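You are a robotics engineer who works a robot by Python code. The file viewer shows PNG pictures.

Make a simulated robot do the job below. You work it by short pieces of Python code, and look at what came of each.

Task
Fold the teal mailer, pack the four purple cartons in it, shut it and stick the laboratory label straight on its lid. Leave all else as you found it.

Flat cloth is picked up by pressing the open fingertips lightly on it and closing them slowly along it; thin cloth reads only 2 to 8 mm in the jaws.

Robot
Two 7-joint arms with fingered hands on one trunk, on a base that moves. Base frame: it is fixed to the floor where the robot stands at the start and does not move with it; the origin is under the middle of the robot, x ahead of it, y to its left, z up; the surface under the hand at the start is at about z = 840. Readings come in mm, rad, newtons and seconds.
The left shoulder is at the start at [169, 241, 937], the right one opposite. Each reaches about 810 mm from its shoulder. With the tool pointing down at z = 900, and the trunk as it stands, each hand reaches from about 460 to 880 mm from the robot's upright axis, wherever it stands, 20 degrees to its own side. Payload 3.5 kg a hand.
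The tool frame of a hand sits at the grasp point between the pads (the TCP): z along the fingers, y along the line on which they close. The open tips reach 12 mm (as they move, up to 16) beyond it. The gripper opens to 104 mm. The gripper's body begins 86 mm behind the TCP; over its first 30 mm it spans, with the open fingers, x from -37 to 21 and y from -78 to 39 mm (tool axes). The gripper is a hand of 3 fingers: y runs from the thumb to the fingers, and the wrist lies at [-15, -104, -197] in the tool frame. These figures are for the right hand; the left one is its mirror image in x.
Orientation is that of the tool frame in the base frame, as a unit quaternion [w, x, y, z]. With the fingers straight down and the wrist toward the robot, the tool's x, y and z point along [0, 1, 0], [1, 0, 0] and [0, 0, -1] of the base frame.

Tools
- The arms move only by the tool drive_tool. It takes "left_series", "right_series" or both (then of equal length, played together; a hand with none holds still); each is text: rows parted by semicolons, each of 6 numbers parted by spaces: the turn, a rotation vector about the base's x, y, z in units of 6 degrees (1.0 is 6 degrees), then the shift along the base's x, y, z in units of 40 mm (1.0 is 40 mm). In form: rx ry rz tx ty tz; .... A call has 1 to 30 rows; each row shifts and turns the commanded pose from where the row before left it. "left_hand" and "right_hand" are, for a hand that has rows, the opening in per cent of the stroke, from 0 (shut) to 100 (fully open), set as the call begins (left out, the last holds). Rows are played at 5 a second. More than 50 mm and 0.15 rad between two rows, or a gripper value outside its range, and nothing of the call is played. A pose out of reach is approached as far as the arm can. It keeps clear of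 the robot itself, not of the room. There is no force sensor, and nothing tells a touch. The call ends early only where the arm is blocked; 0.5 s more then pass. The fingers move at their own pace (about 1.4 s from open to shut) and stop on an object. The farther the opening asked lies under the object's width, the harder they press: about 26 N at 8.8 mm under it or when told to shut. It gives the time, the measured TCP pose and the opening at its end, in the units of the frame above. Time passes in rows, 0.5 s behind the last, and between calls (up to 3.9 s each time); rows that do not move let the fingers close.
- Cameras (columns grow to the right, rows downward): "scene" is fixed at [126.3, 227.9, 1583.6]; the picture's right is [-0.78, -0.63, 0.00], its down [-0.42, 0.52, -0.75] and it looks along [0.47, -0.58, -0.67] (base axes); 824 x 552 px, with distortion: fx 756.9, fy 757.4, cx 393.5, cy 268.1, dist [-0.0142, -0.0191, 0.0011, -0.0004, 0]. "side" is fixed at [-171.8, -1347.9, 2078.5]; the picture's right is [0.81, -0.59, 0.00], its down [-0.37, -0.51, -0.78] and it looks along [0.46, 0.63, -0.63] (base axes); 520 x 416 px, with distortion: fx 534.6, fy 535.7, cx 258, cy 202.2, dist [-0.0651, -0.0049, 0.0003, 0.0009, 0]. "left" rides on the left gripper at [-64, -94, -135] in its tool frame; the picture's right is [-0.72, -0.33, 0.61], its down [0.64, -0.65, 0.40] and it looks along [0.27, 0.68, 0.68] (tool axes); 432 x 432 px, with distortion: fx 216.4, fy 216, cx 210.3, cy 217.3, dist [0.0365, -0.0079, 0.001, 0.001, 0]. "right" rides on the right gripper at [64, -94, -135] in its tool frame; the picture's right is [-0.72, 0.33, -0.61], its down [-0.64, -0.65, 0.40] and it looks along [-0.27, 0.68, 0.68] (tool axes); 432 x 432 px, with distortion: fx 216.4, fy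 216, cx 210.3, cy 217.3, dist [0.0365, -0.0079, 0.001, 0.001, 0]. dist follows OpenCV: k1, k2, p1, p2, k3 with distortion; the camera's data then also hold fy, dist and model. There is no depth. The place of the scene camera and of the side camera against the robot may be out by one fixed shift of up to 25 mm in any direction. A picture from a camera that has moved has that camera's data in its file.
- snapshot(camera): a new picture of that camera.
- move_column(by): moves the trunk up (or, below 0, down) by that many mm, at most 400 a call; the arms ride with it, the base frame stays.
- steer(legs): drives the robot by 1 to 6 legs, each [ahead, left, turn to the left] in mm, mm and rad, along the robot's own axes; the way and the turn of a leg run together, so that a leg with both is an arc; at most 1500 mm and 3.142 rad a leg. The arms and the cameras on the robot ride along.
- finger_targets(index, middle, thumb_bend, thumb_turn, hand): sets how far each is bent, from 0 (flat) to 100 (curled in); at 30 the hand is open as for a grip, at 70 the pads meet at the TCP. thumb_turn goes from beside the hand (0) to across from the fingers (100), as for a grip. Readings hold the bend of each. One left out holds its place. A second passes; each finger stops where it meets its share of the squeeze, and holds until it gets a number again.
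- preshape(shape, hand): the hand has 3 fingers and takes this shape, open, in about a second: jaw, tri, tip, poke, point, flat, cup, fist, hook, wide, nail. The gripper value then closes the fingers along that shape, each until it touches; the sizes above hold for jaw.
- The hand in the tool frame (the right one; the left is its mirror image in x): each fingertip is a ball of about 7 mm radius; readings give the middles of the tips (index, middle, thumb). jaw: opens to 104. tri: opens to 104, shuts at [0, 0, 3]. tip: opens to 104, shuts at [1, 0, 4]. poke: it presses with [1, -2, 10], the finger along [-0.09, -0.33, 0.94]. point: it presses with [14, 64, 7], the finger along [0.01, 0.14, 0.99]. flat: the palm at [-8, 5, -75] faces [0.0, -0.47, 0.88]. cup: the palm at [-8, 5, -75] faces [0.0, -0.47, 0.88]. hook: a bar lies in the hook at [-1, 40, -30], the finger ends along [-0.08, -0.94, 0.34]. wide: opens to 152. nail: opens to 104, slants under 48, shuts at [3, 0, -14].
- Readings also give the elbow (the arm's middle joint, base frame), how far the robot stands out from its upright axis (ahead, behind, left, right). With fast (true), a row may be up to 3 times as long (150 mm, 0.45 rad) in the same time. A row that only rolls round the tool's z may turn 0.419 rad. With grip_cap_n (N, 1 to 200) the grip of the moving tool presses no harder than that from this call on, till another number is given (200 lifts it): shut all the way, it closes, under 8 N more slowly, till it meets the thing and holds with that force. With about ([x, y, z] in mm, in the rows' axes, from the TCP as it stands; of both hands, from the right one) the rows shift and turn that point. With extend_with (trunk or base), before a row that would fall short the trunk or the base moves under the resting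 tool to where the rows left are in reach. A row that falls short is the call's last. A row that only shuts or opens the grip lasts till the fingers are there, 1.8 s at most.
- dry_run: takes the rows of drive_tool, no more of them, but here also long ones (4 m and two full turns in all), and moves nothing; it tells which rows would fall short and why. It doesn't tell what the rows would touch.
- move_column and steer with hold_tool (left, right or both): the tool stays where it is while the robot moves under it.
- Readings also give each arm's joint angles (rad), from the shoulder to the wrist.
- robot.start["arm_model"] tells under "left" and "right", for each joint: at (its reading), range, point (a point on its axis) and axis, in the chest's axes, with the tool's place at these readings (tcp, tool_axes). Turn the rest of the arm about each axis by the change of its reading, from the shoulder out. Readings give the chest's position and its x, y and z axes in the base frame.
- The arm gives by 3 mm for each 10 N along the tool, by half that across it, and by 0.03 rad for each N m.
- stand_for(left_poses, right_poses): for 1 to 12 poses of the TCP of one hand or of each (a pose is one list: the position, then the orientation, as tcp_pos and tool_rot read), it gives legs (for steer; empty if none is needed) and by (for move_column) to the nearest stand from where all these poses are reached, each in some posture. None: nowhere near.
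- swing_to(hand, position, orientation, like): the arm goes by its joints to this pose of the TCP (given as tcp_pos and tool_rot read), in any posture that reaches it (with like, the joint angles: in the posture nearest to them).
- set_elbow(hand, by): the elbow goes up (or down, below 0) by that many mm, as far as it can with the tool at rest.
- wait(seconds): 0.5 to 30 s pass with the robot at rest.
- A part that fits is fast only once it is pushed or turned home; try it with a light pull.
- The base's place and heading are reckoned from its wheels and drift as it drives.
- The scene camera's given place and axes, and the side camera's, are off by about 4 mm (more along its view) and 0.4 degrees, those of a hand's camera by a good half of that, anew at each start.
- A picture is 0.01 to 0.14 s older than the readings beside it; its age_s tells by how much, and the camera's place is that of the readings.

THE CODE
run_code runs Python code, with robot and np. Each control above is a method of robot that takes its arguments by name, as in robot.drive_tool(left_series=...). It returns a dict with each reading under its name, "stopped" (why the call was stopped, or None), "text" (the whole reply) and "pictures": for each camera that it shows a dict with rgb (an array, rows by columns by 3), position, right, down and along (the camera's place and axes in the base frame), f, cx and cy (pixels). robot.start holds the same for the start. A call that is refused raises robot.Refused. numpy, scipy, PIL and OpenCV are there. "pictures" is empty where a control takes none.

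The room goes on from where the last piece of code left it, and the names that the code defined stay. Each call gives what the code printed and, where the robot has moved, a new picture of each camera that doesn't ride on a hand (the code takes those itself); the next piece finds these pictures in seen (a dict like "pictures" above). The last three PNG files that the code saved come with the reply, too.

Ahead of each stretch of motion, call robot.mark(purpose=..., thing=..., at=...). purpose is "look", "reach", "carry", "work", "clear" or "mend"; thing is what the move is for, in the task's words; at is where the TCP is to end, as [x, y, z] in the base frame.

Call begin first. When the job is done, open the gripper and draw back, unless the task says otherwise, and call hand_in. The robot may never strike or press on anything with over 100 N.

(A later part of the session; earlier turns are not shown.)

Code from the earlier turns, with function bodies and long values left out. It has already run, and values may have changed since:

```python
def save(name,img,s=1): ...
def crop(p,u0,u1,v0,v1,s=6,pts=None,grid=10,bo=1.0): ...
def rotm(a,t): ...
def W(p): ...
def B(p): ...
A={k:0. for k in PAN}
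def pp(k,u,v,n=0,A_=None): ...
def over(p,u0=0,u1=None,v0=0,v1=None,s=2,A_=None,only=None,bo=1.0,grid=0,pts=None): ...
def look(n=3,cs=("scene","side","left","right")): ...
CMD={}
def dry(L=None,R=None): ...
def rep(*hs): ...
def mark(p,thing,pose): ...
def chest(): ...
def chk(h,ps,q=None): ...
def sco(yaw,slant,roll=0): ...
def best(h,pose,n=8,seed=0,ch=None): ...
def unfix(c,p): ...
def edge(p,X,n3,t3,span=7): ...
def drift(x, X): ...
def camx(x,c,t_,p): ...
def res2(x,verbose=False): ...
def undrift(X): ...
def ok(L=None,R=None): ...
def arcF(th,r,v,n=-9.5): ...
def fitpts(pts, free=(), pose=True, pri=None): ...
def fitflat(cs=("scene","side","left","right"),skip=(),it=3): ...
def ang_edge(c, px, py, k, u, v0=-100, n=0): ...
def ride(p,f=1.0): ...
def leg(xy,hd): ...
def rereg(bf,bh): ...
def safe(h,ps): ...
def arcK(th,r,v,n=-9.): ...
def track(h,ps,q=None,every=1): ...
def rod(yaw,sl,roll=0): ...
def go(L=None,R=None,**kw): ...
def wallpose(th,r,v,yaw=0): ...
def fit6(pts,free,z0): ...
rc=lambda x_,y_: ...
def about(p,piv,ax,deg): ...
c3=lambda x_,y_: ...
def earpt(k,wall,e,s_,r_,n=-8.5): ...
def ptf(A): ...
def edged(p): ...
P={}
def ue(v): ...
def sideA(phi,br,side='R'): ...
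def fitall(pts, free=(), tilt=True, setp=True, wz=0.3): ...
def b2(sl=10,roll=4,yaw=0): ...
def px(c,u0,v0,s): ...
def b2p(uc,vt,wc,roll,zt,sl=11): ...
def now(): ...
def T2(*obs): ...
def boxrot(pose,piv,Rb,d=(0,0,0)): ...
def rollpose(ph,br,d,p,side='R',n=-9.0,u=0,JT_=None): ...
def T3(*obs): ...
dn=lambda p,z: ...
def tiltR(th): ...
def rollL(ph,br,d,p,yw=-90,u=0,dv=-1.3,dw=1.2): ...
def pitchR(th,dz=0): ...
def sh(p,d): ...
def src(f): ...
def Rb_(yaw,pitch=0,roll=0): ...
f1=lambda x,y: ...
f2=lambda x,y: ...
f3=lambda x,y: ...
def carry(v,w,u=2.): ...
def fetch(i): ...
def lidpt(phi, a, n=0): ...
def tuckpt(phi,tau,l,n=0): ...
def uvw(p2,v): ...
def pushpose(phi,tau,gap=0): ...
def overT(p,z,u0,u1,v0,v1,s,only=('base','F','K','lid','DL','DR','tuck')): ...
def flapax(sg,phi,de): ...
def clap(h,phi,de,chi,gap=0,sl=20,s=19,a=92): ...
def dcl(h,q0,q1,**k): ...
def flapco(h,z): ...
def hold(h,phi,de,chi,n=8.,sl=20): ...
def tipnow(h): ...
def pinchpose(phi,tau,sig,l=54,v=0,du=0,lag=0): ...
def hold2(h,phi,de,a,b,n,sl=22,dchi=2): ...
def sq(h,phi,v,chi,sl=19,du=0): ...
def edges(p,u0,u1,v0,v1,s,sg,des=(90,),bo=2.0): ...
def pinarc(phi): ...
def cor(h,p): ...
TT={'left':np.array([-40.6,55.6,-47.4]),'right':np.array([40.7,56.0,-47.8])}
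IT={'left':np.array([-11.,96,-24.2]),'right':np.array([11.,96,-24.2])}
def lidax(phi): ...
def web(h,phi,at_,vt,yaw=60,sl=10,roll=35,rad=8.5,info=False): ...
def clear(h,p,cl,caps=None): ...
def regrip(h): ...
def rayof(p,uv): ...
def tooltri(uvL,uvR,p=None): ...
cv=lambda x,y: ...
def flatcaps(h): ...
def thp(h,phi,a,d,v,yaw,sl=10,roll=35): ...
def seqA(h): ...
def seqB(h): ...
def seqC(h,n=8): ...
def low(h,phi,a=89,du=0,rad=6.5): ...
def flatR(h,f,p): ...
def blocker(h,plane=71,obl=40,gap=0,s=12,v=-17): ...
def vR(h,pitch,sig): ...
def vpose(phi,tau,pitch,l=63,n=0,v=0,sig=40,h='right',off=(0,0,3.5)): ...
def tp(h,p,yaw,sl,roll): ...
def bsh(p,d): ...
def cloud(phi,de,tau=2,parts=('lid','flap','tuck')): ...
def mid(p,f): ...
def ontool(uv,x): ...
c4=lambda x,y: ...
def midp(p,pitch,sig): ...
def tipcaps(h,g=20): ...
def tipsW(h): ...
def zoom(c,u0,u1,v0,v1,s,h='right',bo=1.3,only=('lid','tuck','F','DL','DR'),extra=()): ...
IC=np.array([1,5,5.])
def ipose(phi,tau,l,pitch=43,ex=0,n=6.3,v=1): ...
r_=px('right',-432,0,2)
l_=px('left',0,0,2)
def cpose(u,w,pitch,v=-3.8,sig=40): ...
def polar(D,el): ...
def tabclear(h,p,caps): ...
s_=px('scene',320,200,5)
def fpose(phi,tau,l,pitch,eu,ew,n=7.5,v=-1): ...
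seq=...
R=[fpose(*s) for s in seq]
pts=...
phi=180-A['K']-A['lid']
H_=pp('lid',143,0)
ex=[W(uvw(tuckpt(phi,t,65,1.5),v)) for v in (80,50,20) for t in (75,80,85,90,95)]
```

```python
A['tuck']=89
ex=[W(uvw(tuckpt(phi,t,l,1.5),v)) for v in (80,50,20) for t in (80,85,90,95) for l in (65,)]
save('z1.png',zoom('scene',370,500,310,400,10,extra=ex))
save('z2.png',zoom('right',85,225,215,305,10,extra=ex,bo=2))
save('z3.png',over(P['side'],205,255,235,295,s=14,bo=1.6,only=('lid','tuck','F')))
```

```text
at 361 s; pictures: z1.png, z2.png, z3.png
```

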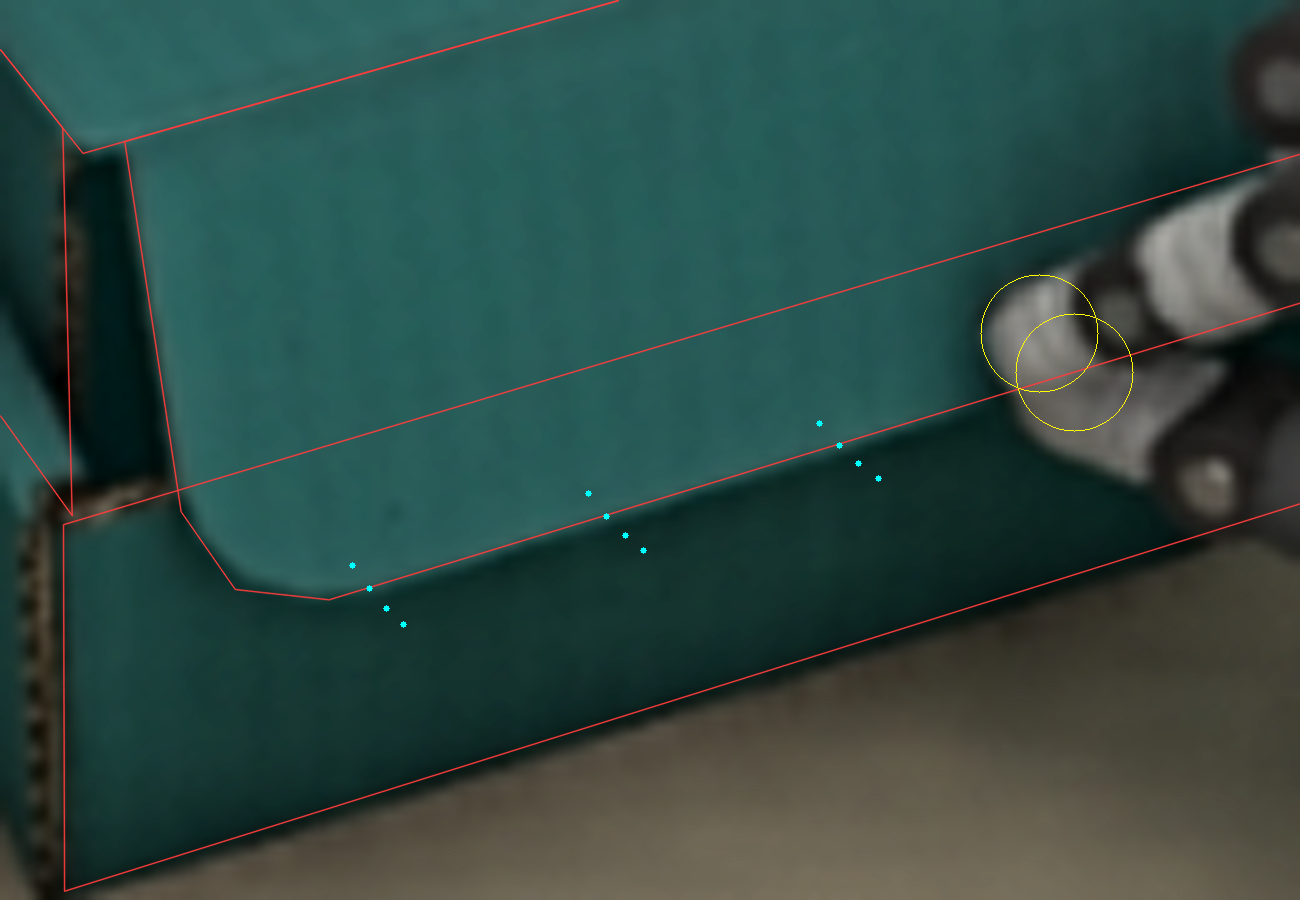

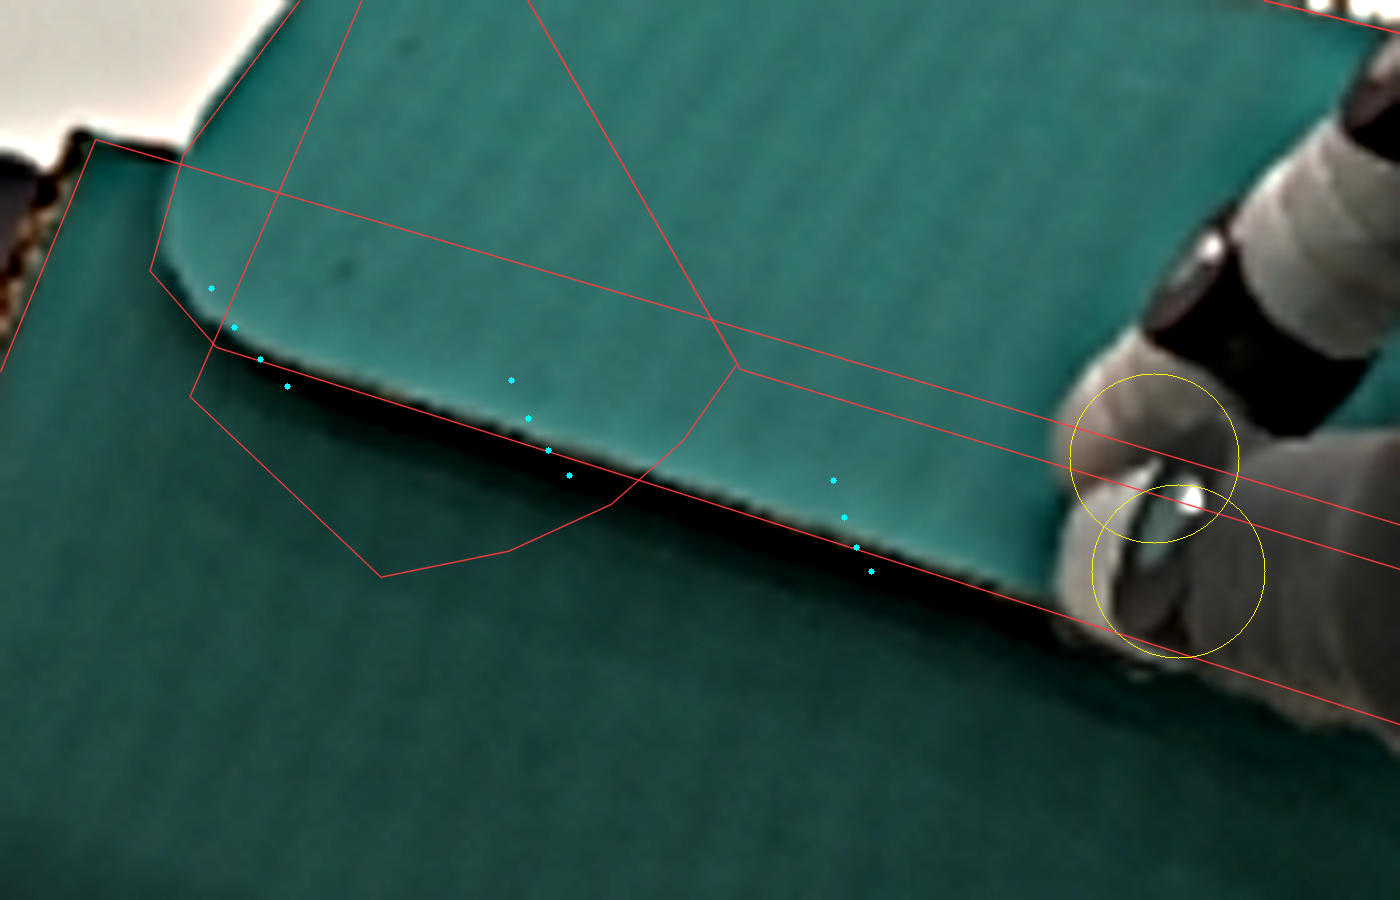

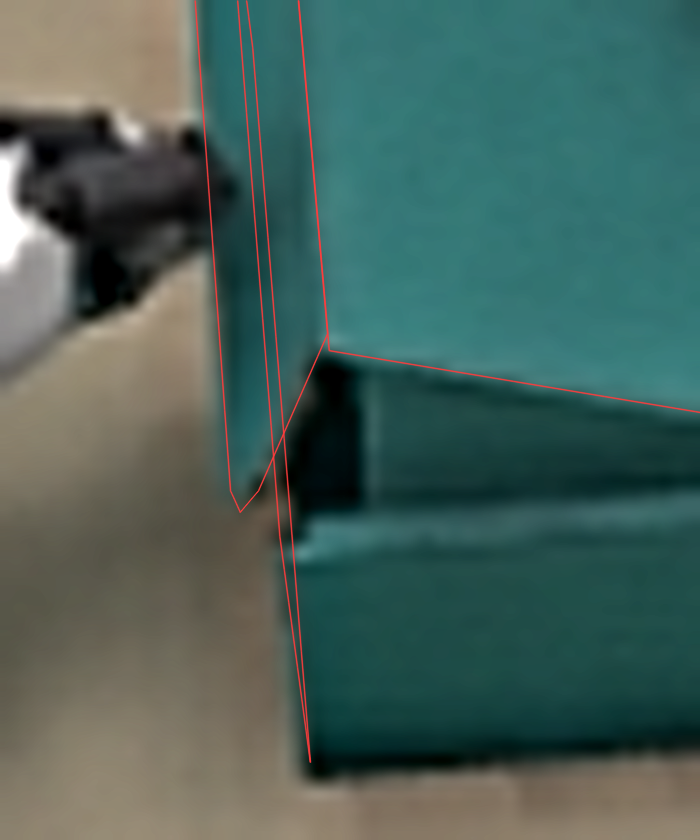

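```python
print(pp('tuck',349,0),pp('tuck',284,0),pp('tuck',349,0,-1.5),pp('tuck',349,0,1.5))
seq=[(152.4,5,30),(152.4,8.5,30),(152,11.5,30),(150,14,30),(146.5,15.3,30),(143,15.8,30)]
R=[cpose(*polar(D,el),pi,v=-1.5) for D,el,pi in seq]
for p in R: print(B(p[0]+p[1]@IC).round(1))
mark('work','teal mailer tuck flap',R[-1])
r=go(None,R)
look(1);look(3)
A['lid']=180-A['K']-33;A['tuck']=98
save('s.png',over(P['scene'],320,640,180,420,s=5))
save('l.png',np.hstack([over(P['left'],s=2),over(P['right'],s=2)]))
save('d.png',over(P['side'],180,295,190,300,s=8,bo=1.4,only=('lid','tuck')))
rep('left')
```

```text
[-85.211   0.     57.169] [-63.033   0.    118.268] [-86.621   0.     57.681] [-83.801   0.     56.657]
[-81.5  -1.5  85.8]
[-80.4  -1.5  95. ]
[-78.6  -1.5 102.8]
[-75.2  -1.5 108.8]
[-71.   -1.5 111.1]
[-67.3  -1.5 111.4]
t 362.5 ["right joints allow a turn about the tool's z of: [1.92, -5.934]"]
right tcp(box) [-75.789  -5.386 107.9  ] err [-3.257  0.094 -0.78 ] rot [-0.181  0.516  0.469] open 0.0 tip bend [72.0, 100.0, 70.0, 100.0] 
   tips(box) [[-76.8, -1.9, 105.6], [-109.9, -49.8, 126.2], [-74.3, -6.8, 98.7]] tips(tool) [[2.5, -2.5, 2.5], [-8.8, -1.9, -58.2], [-4.9, -7.2, 3.7]] 
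   q [1.292, 0.382, -1.716, 2.114, -0.796, -1.332, 1.991] elbow [-187.422 -417.049  113.7  ]
left tcp(box) [-1.648 21.833 70.4  ] err [ 1.216 -0.54  -1.548] rot [-0.046 -0.143  0.207] open 0.0 flat bend [0.0, 0.0, 32.0, 0.0] 
   tips(box) [[83.6, -31.9, 67.4], [93.4, -25.3, 45.8], [59.3, -16.0, 113.7]] tips(tool) [[-11.2, 97.1, -24.8], [11.1, 106.4, -20.3], [-40.5, 56.5, -46.7]] 
   q [1.489, 0.386, -0.998, 0.895, 1.871, -1.504, 0.049] elbow [-229.005  241.235  183.1  ]
at 363 s; pictures: scene, side, s.png, l.png, d.png
```

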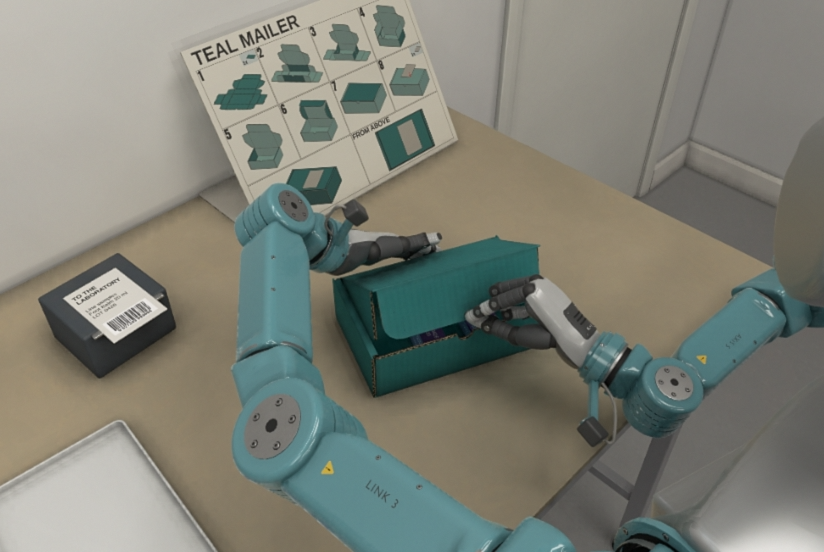

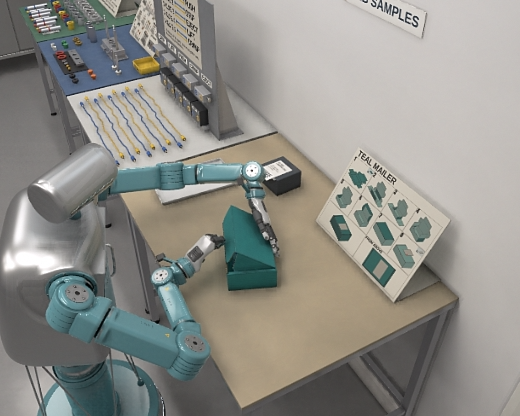

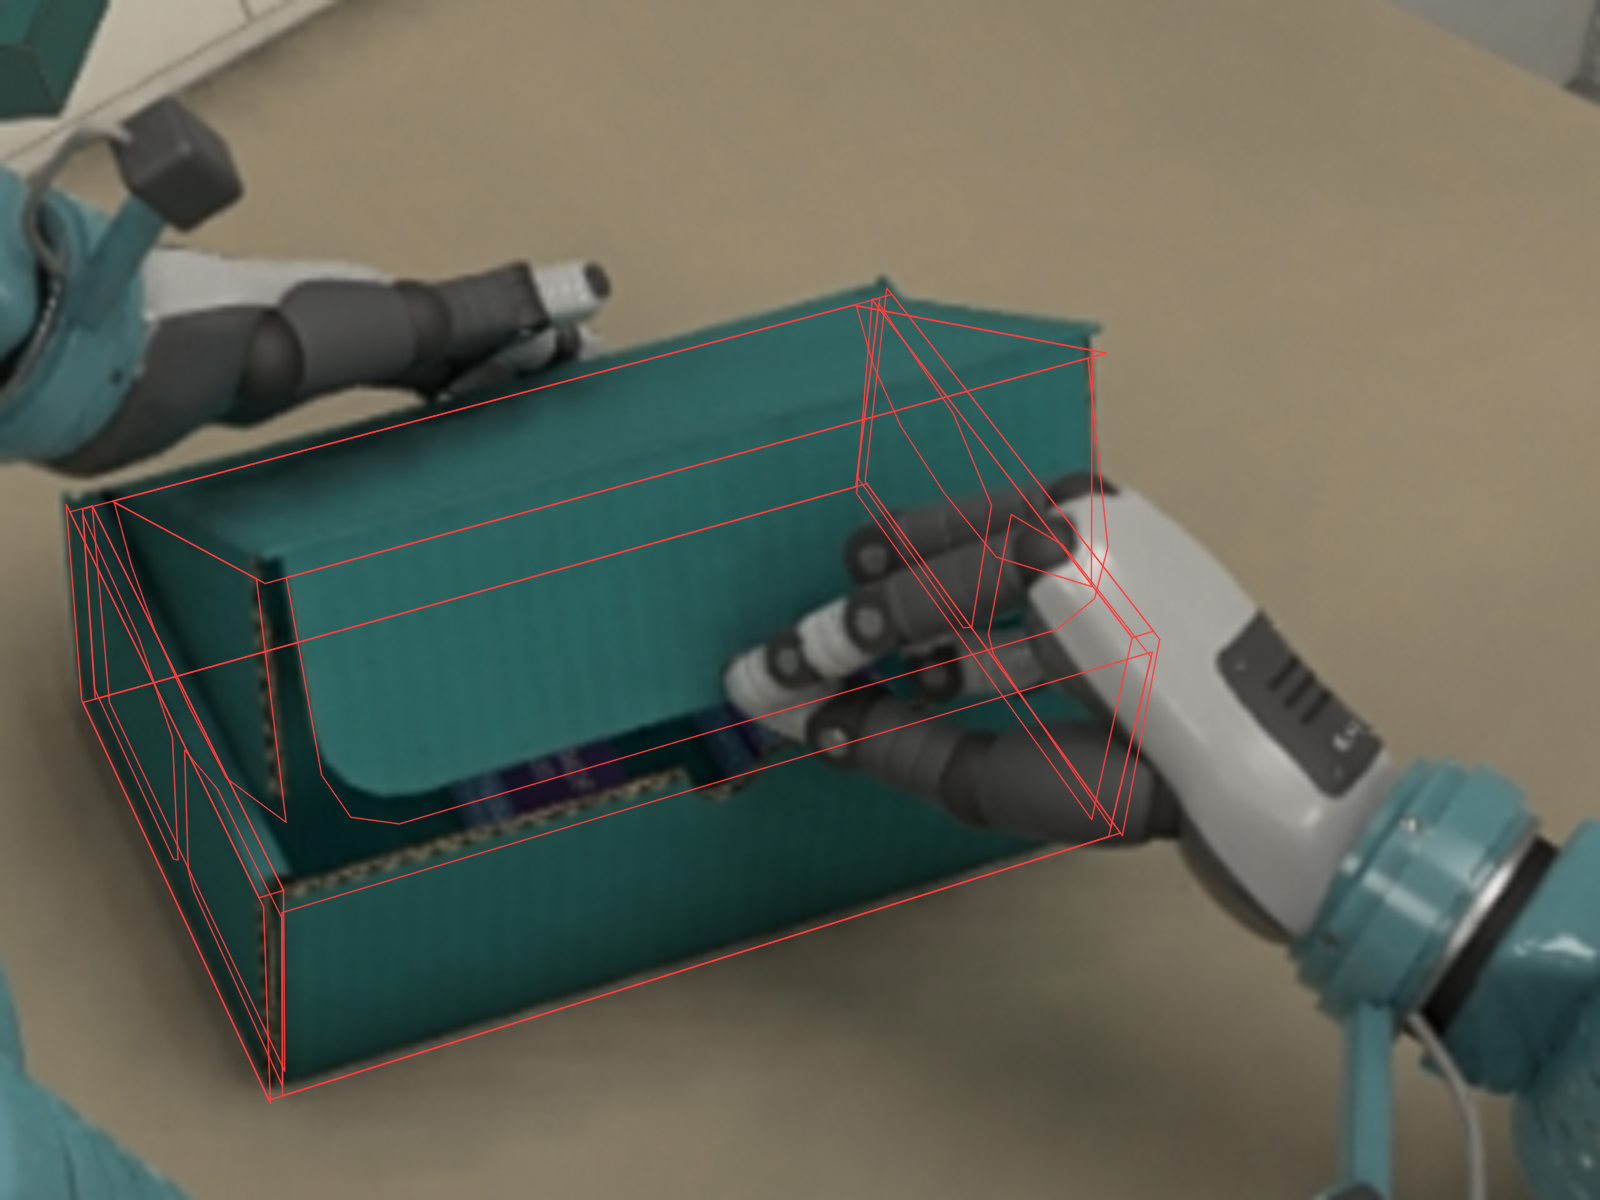

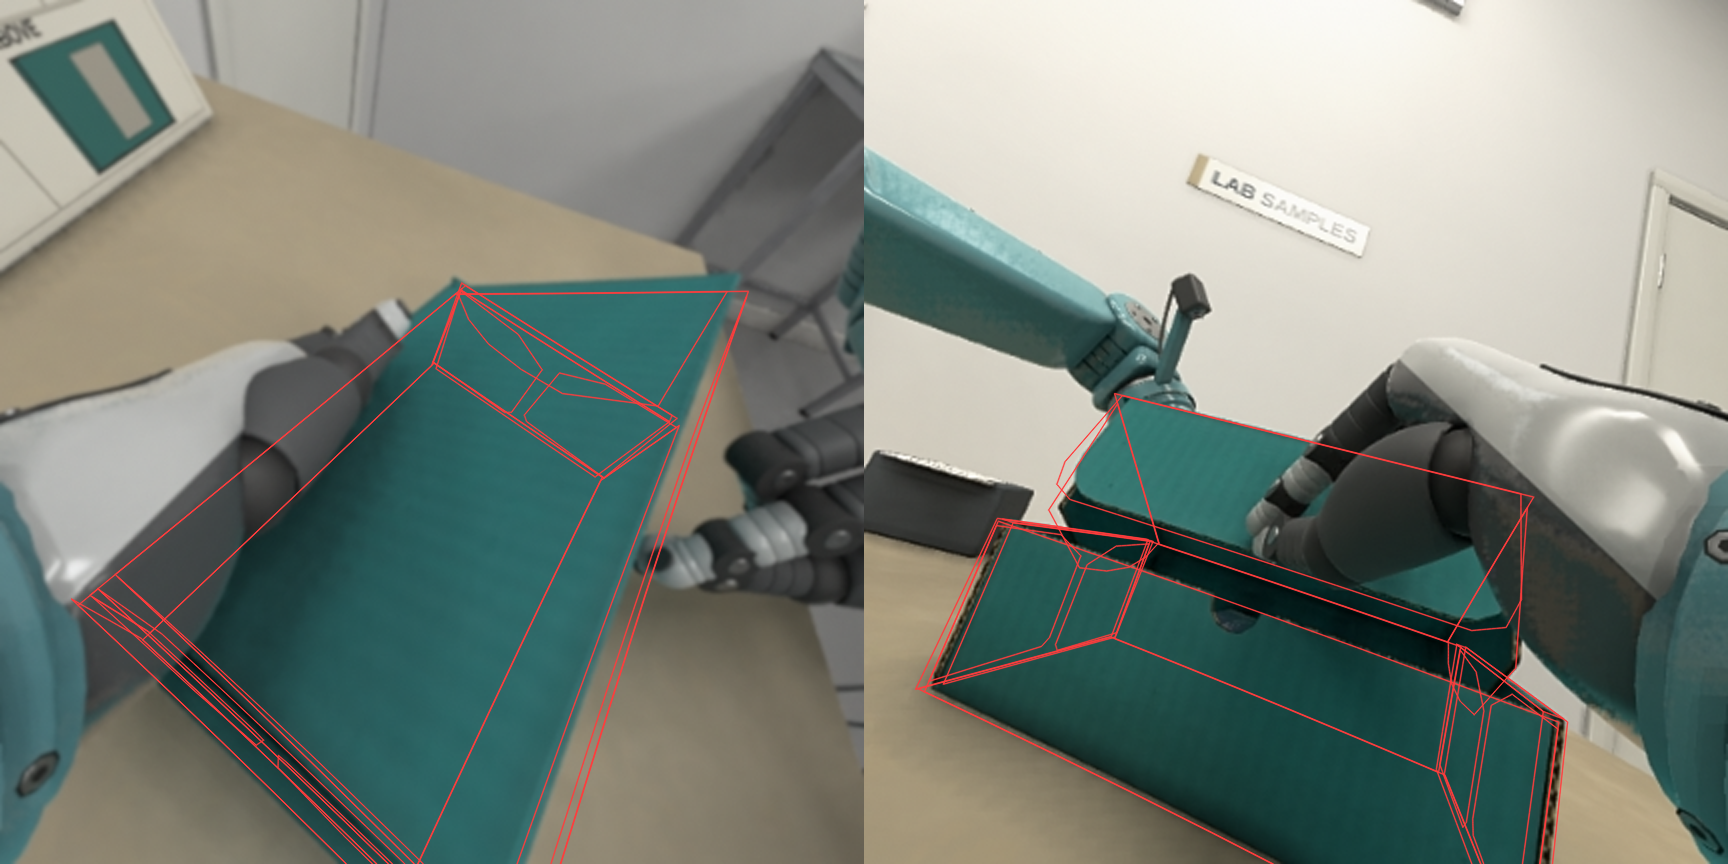

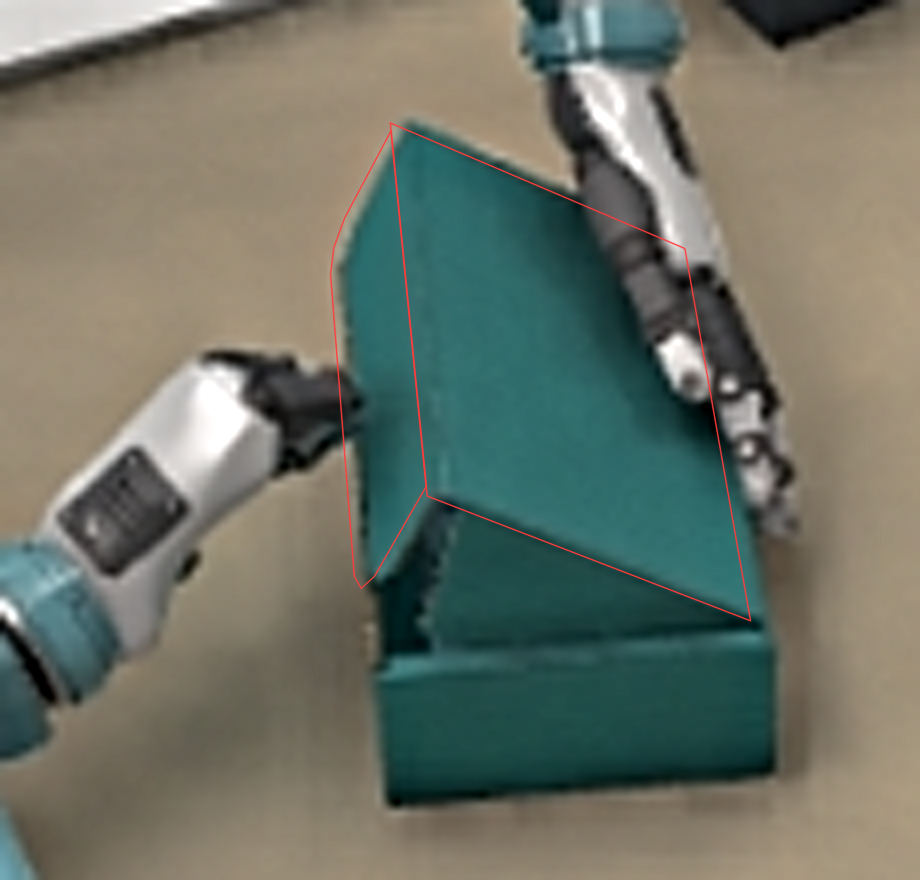

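```python
s_=px('scene',320,180,5); d_=px('side',180,190,8)
pts=[s_('base',-72,117.5,0,270,1086),s_('F',-143,114,0,280,893),s_('lid',284,106,0,260,556),s_('lid',284,-106,0,1101,328),s_('tuck',349,85,0,410,795),s_('DL',256,168,0,275,795),
 s_('lid',143,106,0,108,492),l_('lid',284,-106,0,740,273),
 r_('base',-72,117.5,0,930,685),r_('F',-143,114,0,1003,524),r_('F',-143,-114,0,1560,724),r_('lid',284,106,0,1119,395),r_('tuck',349,85,0,1092,499),r_('tuck',349,-85,0,1470,617)]
A['tuck']=100;A['lid']=54
z=fitall(pts,free=('lid','K','F','tuck'),tilt=False)
phi=180-A['K']-A['lid'];H_=pp('lid',143,0);HU,HW=H_[0],H_[2]
E=pp('tuck',349,0,-1.5)
print('phi',phi,'H',H_,'hinge',pp('lid',284,0),'edge outer',E,'D',np.linalg.norm(E-H_),'wall',pp('F',-143,0),pp('F',-143,0,1.5))
rep('left','right')
print('cmd idx',B(CMD['right'][0]+CMD['right'][1]@IC))
save('z1.png',zoom('scene',360,520,280,380,9))
save('z2.png',zoom('right',55,225,190,325,8,bo=2))
save('z3.png',over(P['side'],205,255,235,295,s=14,bo=1.6,only=('lid','tuck','F')))
```

```text
d [ 4.5 -1.2 -0. ] yaw/pitch/roll [ 0. -0. -0.] {'lid': 54.0, 'K': 91.5, 'F': 85.2, 'tuck': 101.1}
res [('scF', [0.7, 2.3]), ('sctuck', [-3.8, -0.9]), ('scDL', [1.7, 0.3]), ('rilid', [2.7, -1.1]), ('rituck', [-3.4, -0.8]), ('rituck', [0.5, 2.3])]
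{'O': array([ 505.555, -351.256,  840.   ]), 'ang': np.float64(-0.5242907517906646)}
phi 34.55066093553363 H [70.176  0.    72.477] hinge [-45.955   0.    152.443] edge outer [-73.22    0.     93.418] D 144.91760163308876 wall [-77.938   0.     72.251] [-76.443   0.     72.377]
left tcp(box) [-6.135 23.085 70.4  ] err [ 1.215 -0.541 -1.548] rot [-0.046 -0.143  0.207] open 0.0 flat bend [0.0, 0.0, 32.0, 0.0] 
   tips(box) [[79.1, -30.7, 67.4], [88.9, -24.1, 45.8], [54.8, -14.7, 113.7]] tips(tool) [[-11.2, 97.1, -24.8], [11.1, 106.4, -20.3], [-40.5, 56.5, -46.7]] 
   q [1.489, 0.386, -0.998, 0.895, 1.871, -1.504, 0.049] elbow [-233.358  242.627  183.1  ]
right tcp(box) [-80.293  -4.088 107.9  ] err [-3.257  0.096 -0.78 ] rot [-0.181  0.517  0.469] open 0.0 tip bend [72.0, 100.0, 70.0, 100.0] 
   tips(box) [[-81.3, -0.6, 105.6], [-114.5, -48.4, 126.2], [-78.8, -5.5, 98.7]] tips(tool) [[2.5, -2.5, 2.5], [-8.8, -1.9, -58.2], [-4.9, -7.2, 3.7]] 
   q [1.292, 0.382, -1.716, 2.114, -0.796, -1.332, 1.991] elbow [-192.178 -415.683  113.7  ]
cmd idx [-71.774  -0.207 111.416]
at 363 s; pictures: z1.png, z2.png, z3.png
```

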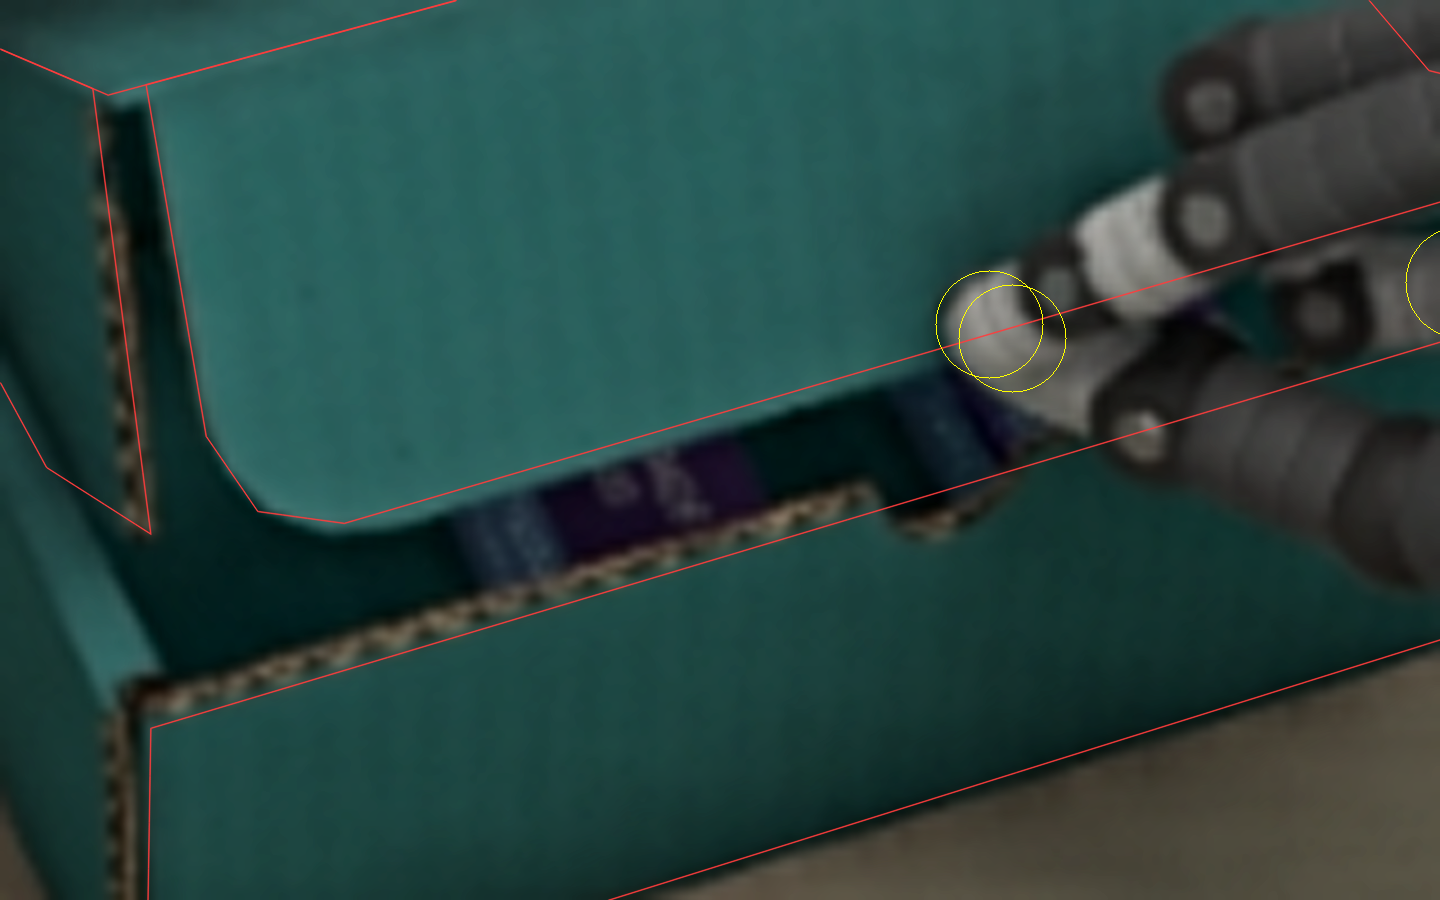

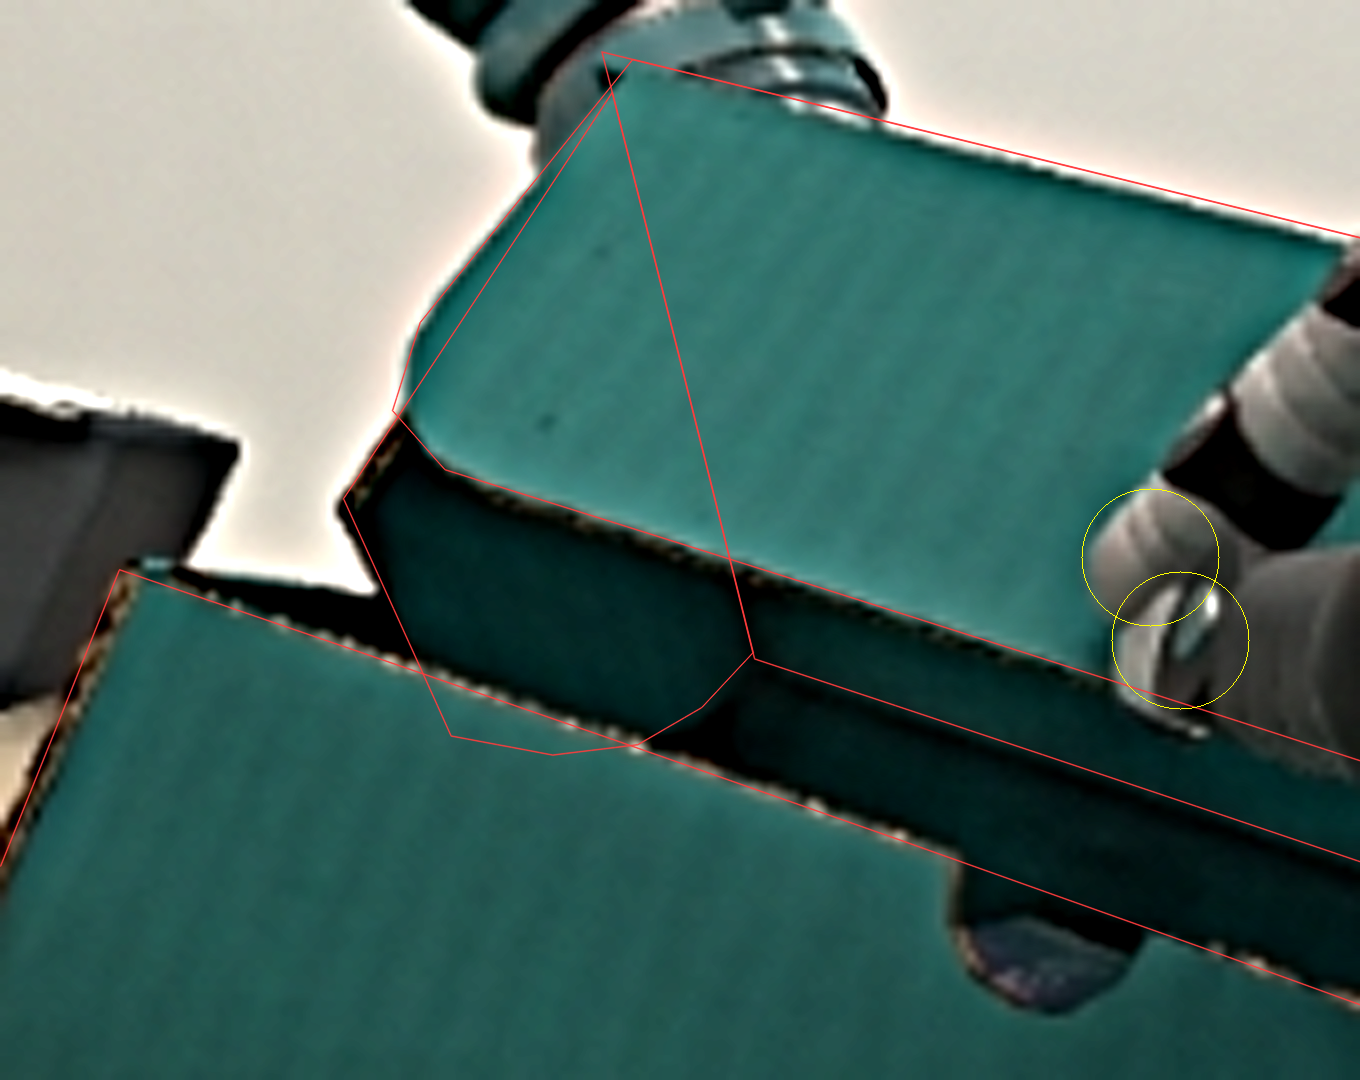

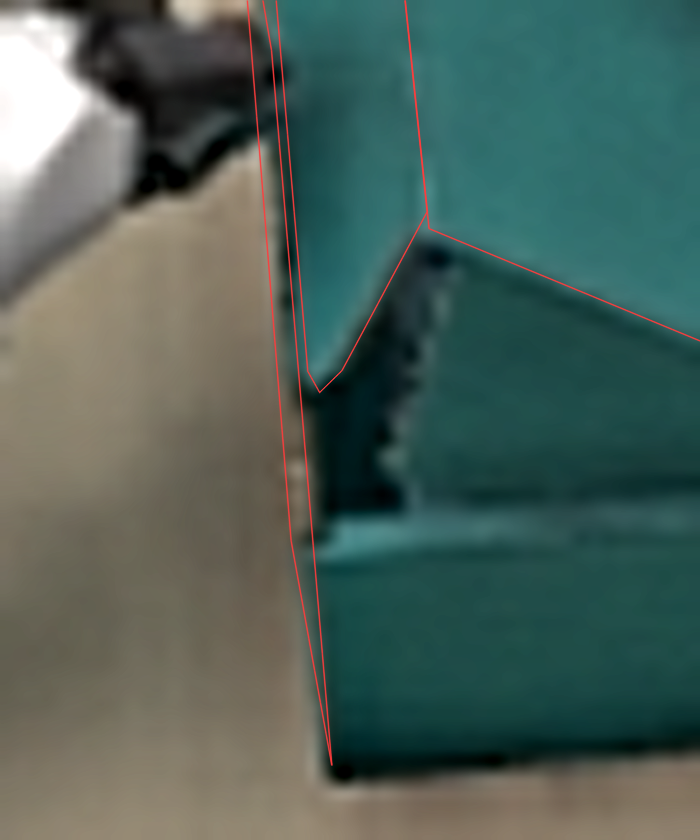

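```python
L0=CMD['left']; Hb=np.array([HU,0,HW])
def lroll(deg,dn=0):
    p=boxrot(L0,Hb,rotm([0,1,0],-np.radians(deg))); b=np.radians(71-deg)
    return bsh(p,-dn*np.array([np.sin(b),0,np.cos(b)]))
for dg,ph_ in ((0,34.5),(25,29.5),(41,19)):
    p=lroll(dg); print(dg,B(p[0]+p[1]@IT['left']).round(),B(p[0]+p[1]@TT['left']).round(),B(p[0]+p[1]@[-64,-94,-135]).round(),clear('left',p,cloud(ph_,88,105,parts=('lid','tuck','box'))))
track('left',[lroll(d) for d in range(5,45,5)],every=3)
L=[lroll(d,.5) for d in (5,10,15,20,25)]
R=[cpose(u,w,30,v=-0.2) for u,w in ((-69.3,109.5),(-67.5,106.5),(-66.6,103),(-66.4,99.7),(-66.4,97))]
print(ok(L+[lroll(d) for d in (30,35,41)],R+[R[-1]]*3))
```

```text
0 [ 77. -30.  68.] [ 53. -14. 116.] [-10. 103. 230.] {'index': 'lid -4', 'middle': 'lid -2', 'thumb': 'lid 17', 'palm': 'lid 10', 'cam': 'lid 62'}
25 [ 78. -30.  72.] [ 37. -14. 105.] [-69. 103. 181.] {'index': 'lid -4', 'middle': 'lid -2', 'thumb': 'lid 2', 'palm': 'lid -5', 'cam': 'lid 20'}
41 [ 78. -30.  74.] [ 29. -14.  94.] [-94. 103. 138.] {'index': 'lid -4', 'middle': 'lid -2', 'thumb': 'lid -2', 'palm': 'lid -9', 'cam': 'tuck 14'}
0 0 0.00 mg0.57 [ 1.45  0.43 -0.98  1.01  1.84 -1.44  0.03] el [-243.  254.  177.] wr [ 28. 189. 211.]
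3 0 0.00 mg0.77 [ 1.32  0.53 -0.92  1.25  1.73 -1.24 -0.05] el [-268.  279.  149.] wr [ -7. 189. 196.]
6 0 0.00 mg0.96 [ 1.18  0.58 -0.84  1.41  1.62 -1.05 -0.18] el [-292.  292.  122.] wr [-36. 189. 171.]
7 0 0.00 mg0.99 [ 1.14  0.59 -0.81  1.45  1.59 -0.99 -0.23] el [-300.  293.  113.] wr [-44. 189. 162.]
True
at 363 s; pictures: scene, side
```

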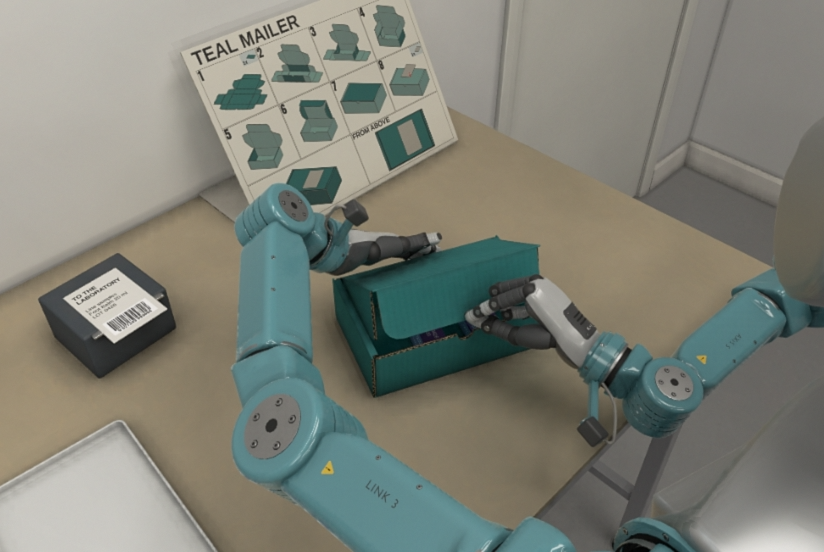

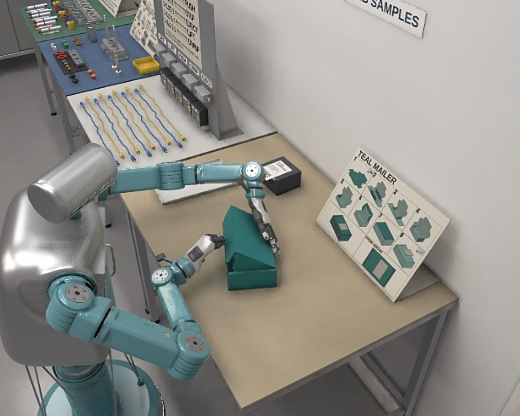

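```python
L=[lroll(d,.5) for d in (4,8.5,13,17.5,22)]
mark('work','teal mailer tuck flap',R[-1])
r=go(L,R)
look(1);look(3)
A['lid']=180-A['K']-29.5;A['tuck']=106.5
save('s.png',over(P['scene'],320,640,180,420,s=5))
save('z2.png',zoom('right',55,360,180,380,5,bo=2))
save('l.png',over(P['left'],s=2))
```

```text
t 364.0 ["left joints allow a turn about the tool's z of: [0.698, -2.269]", "right joints allow a turn about the tool's z of: [1.92, -5.934]"]
left tcp(box) [ 0.214 23.292 42.   ] err [ 2.099 -0.334 -0.616] rot [ 0.072 -0.159  0.084] open 95.9 flat bend [1.0, 0.0, 32.0, 0.0] 
   tips(box) [[78.4, -29.4, 69.7], [97.4, -24.1, 54.7], [40.4, -14.8, 104.8]] tips(tool) [[-10.6, 94.8, -23.7], [11.1, 106.4, -20.3], [-40.5, 56.5, -46.7]] 
   q [1.319, 0.546, -0.939, 1.278, 1.737, -1.19, -0.061] elbow [-270.023  283.457  149.   ]
right tcp(box) [-73.457  -4.524  92.6  ] err [-1.796 -0.344 -1.664] rot [0.007 0.401 0.265] open 0.0 tip bend [72.0, 100.0, 70.0, 100.0] 
   tips(box) [[-74.5, -1.0, 90.3], [-107.8, -48.8, 110.7], [-72.3, -8.1, 83.9]] tips(tool) [[2.5, -2.5, 2.5], [-8.8, -1.9, -58.2], [-6.2, -6.9, 1.8]] 
   q [1.265, 0.38, -1.723, 2.066, -0.834, -1.311, 2.025] elbow [-195.572 -416.606  108.5  ]
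at 364 s; pictures: scene, side, s.png, z2.png, l.png
```

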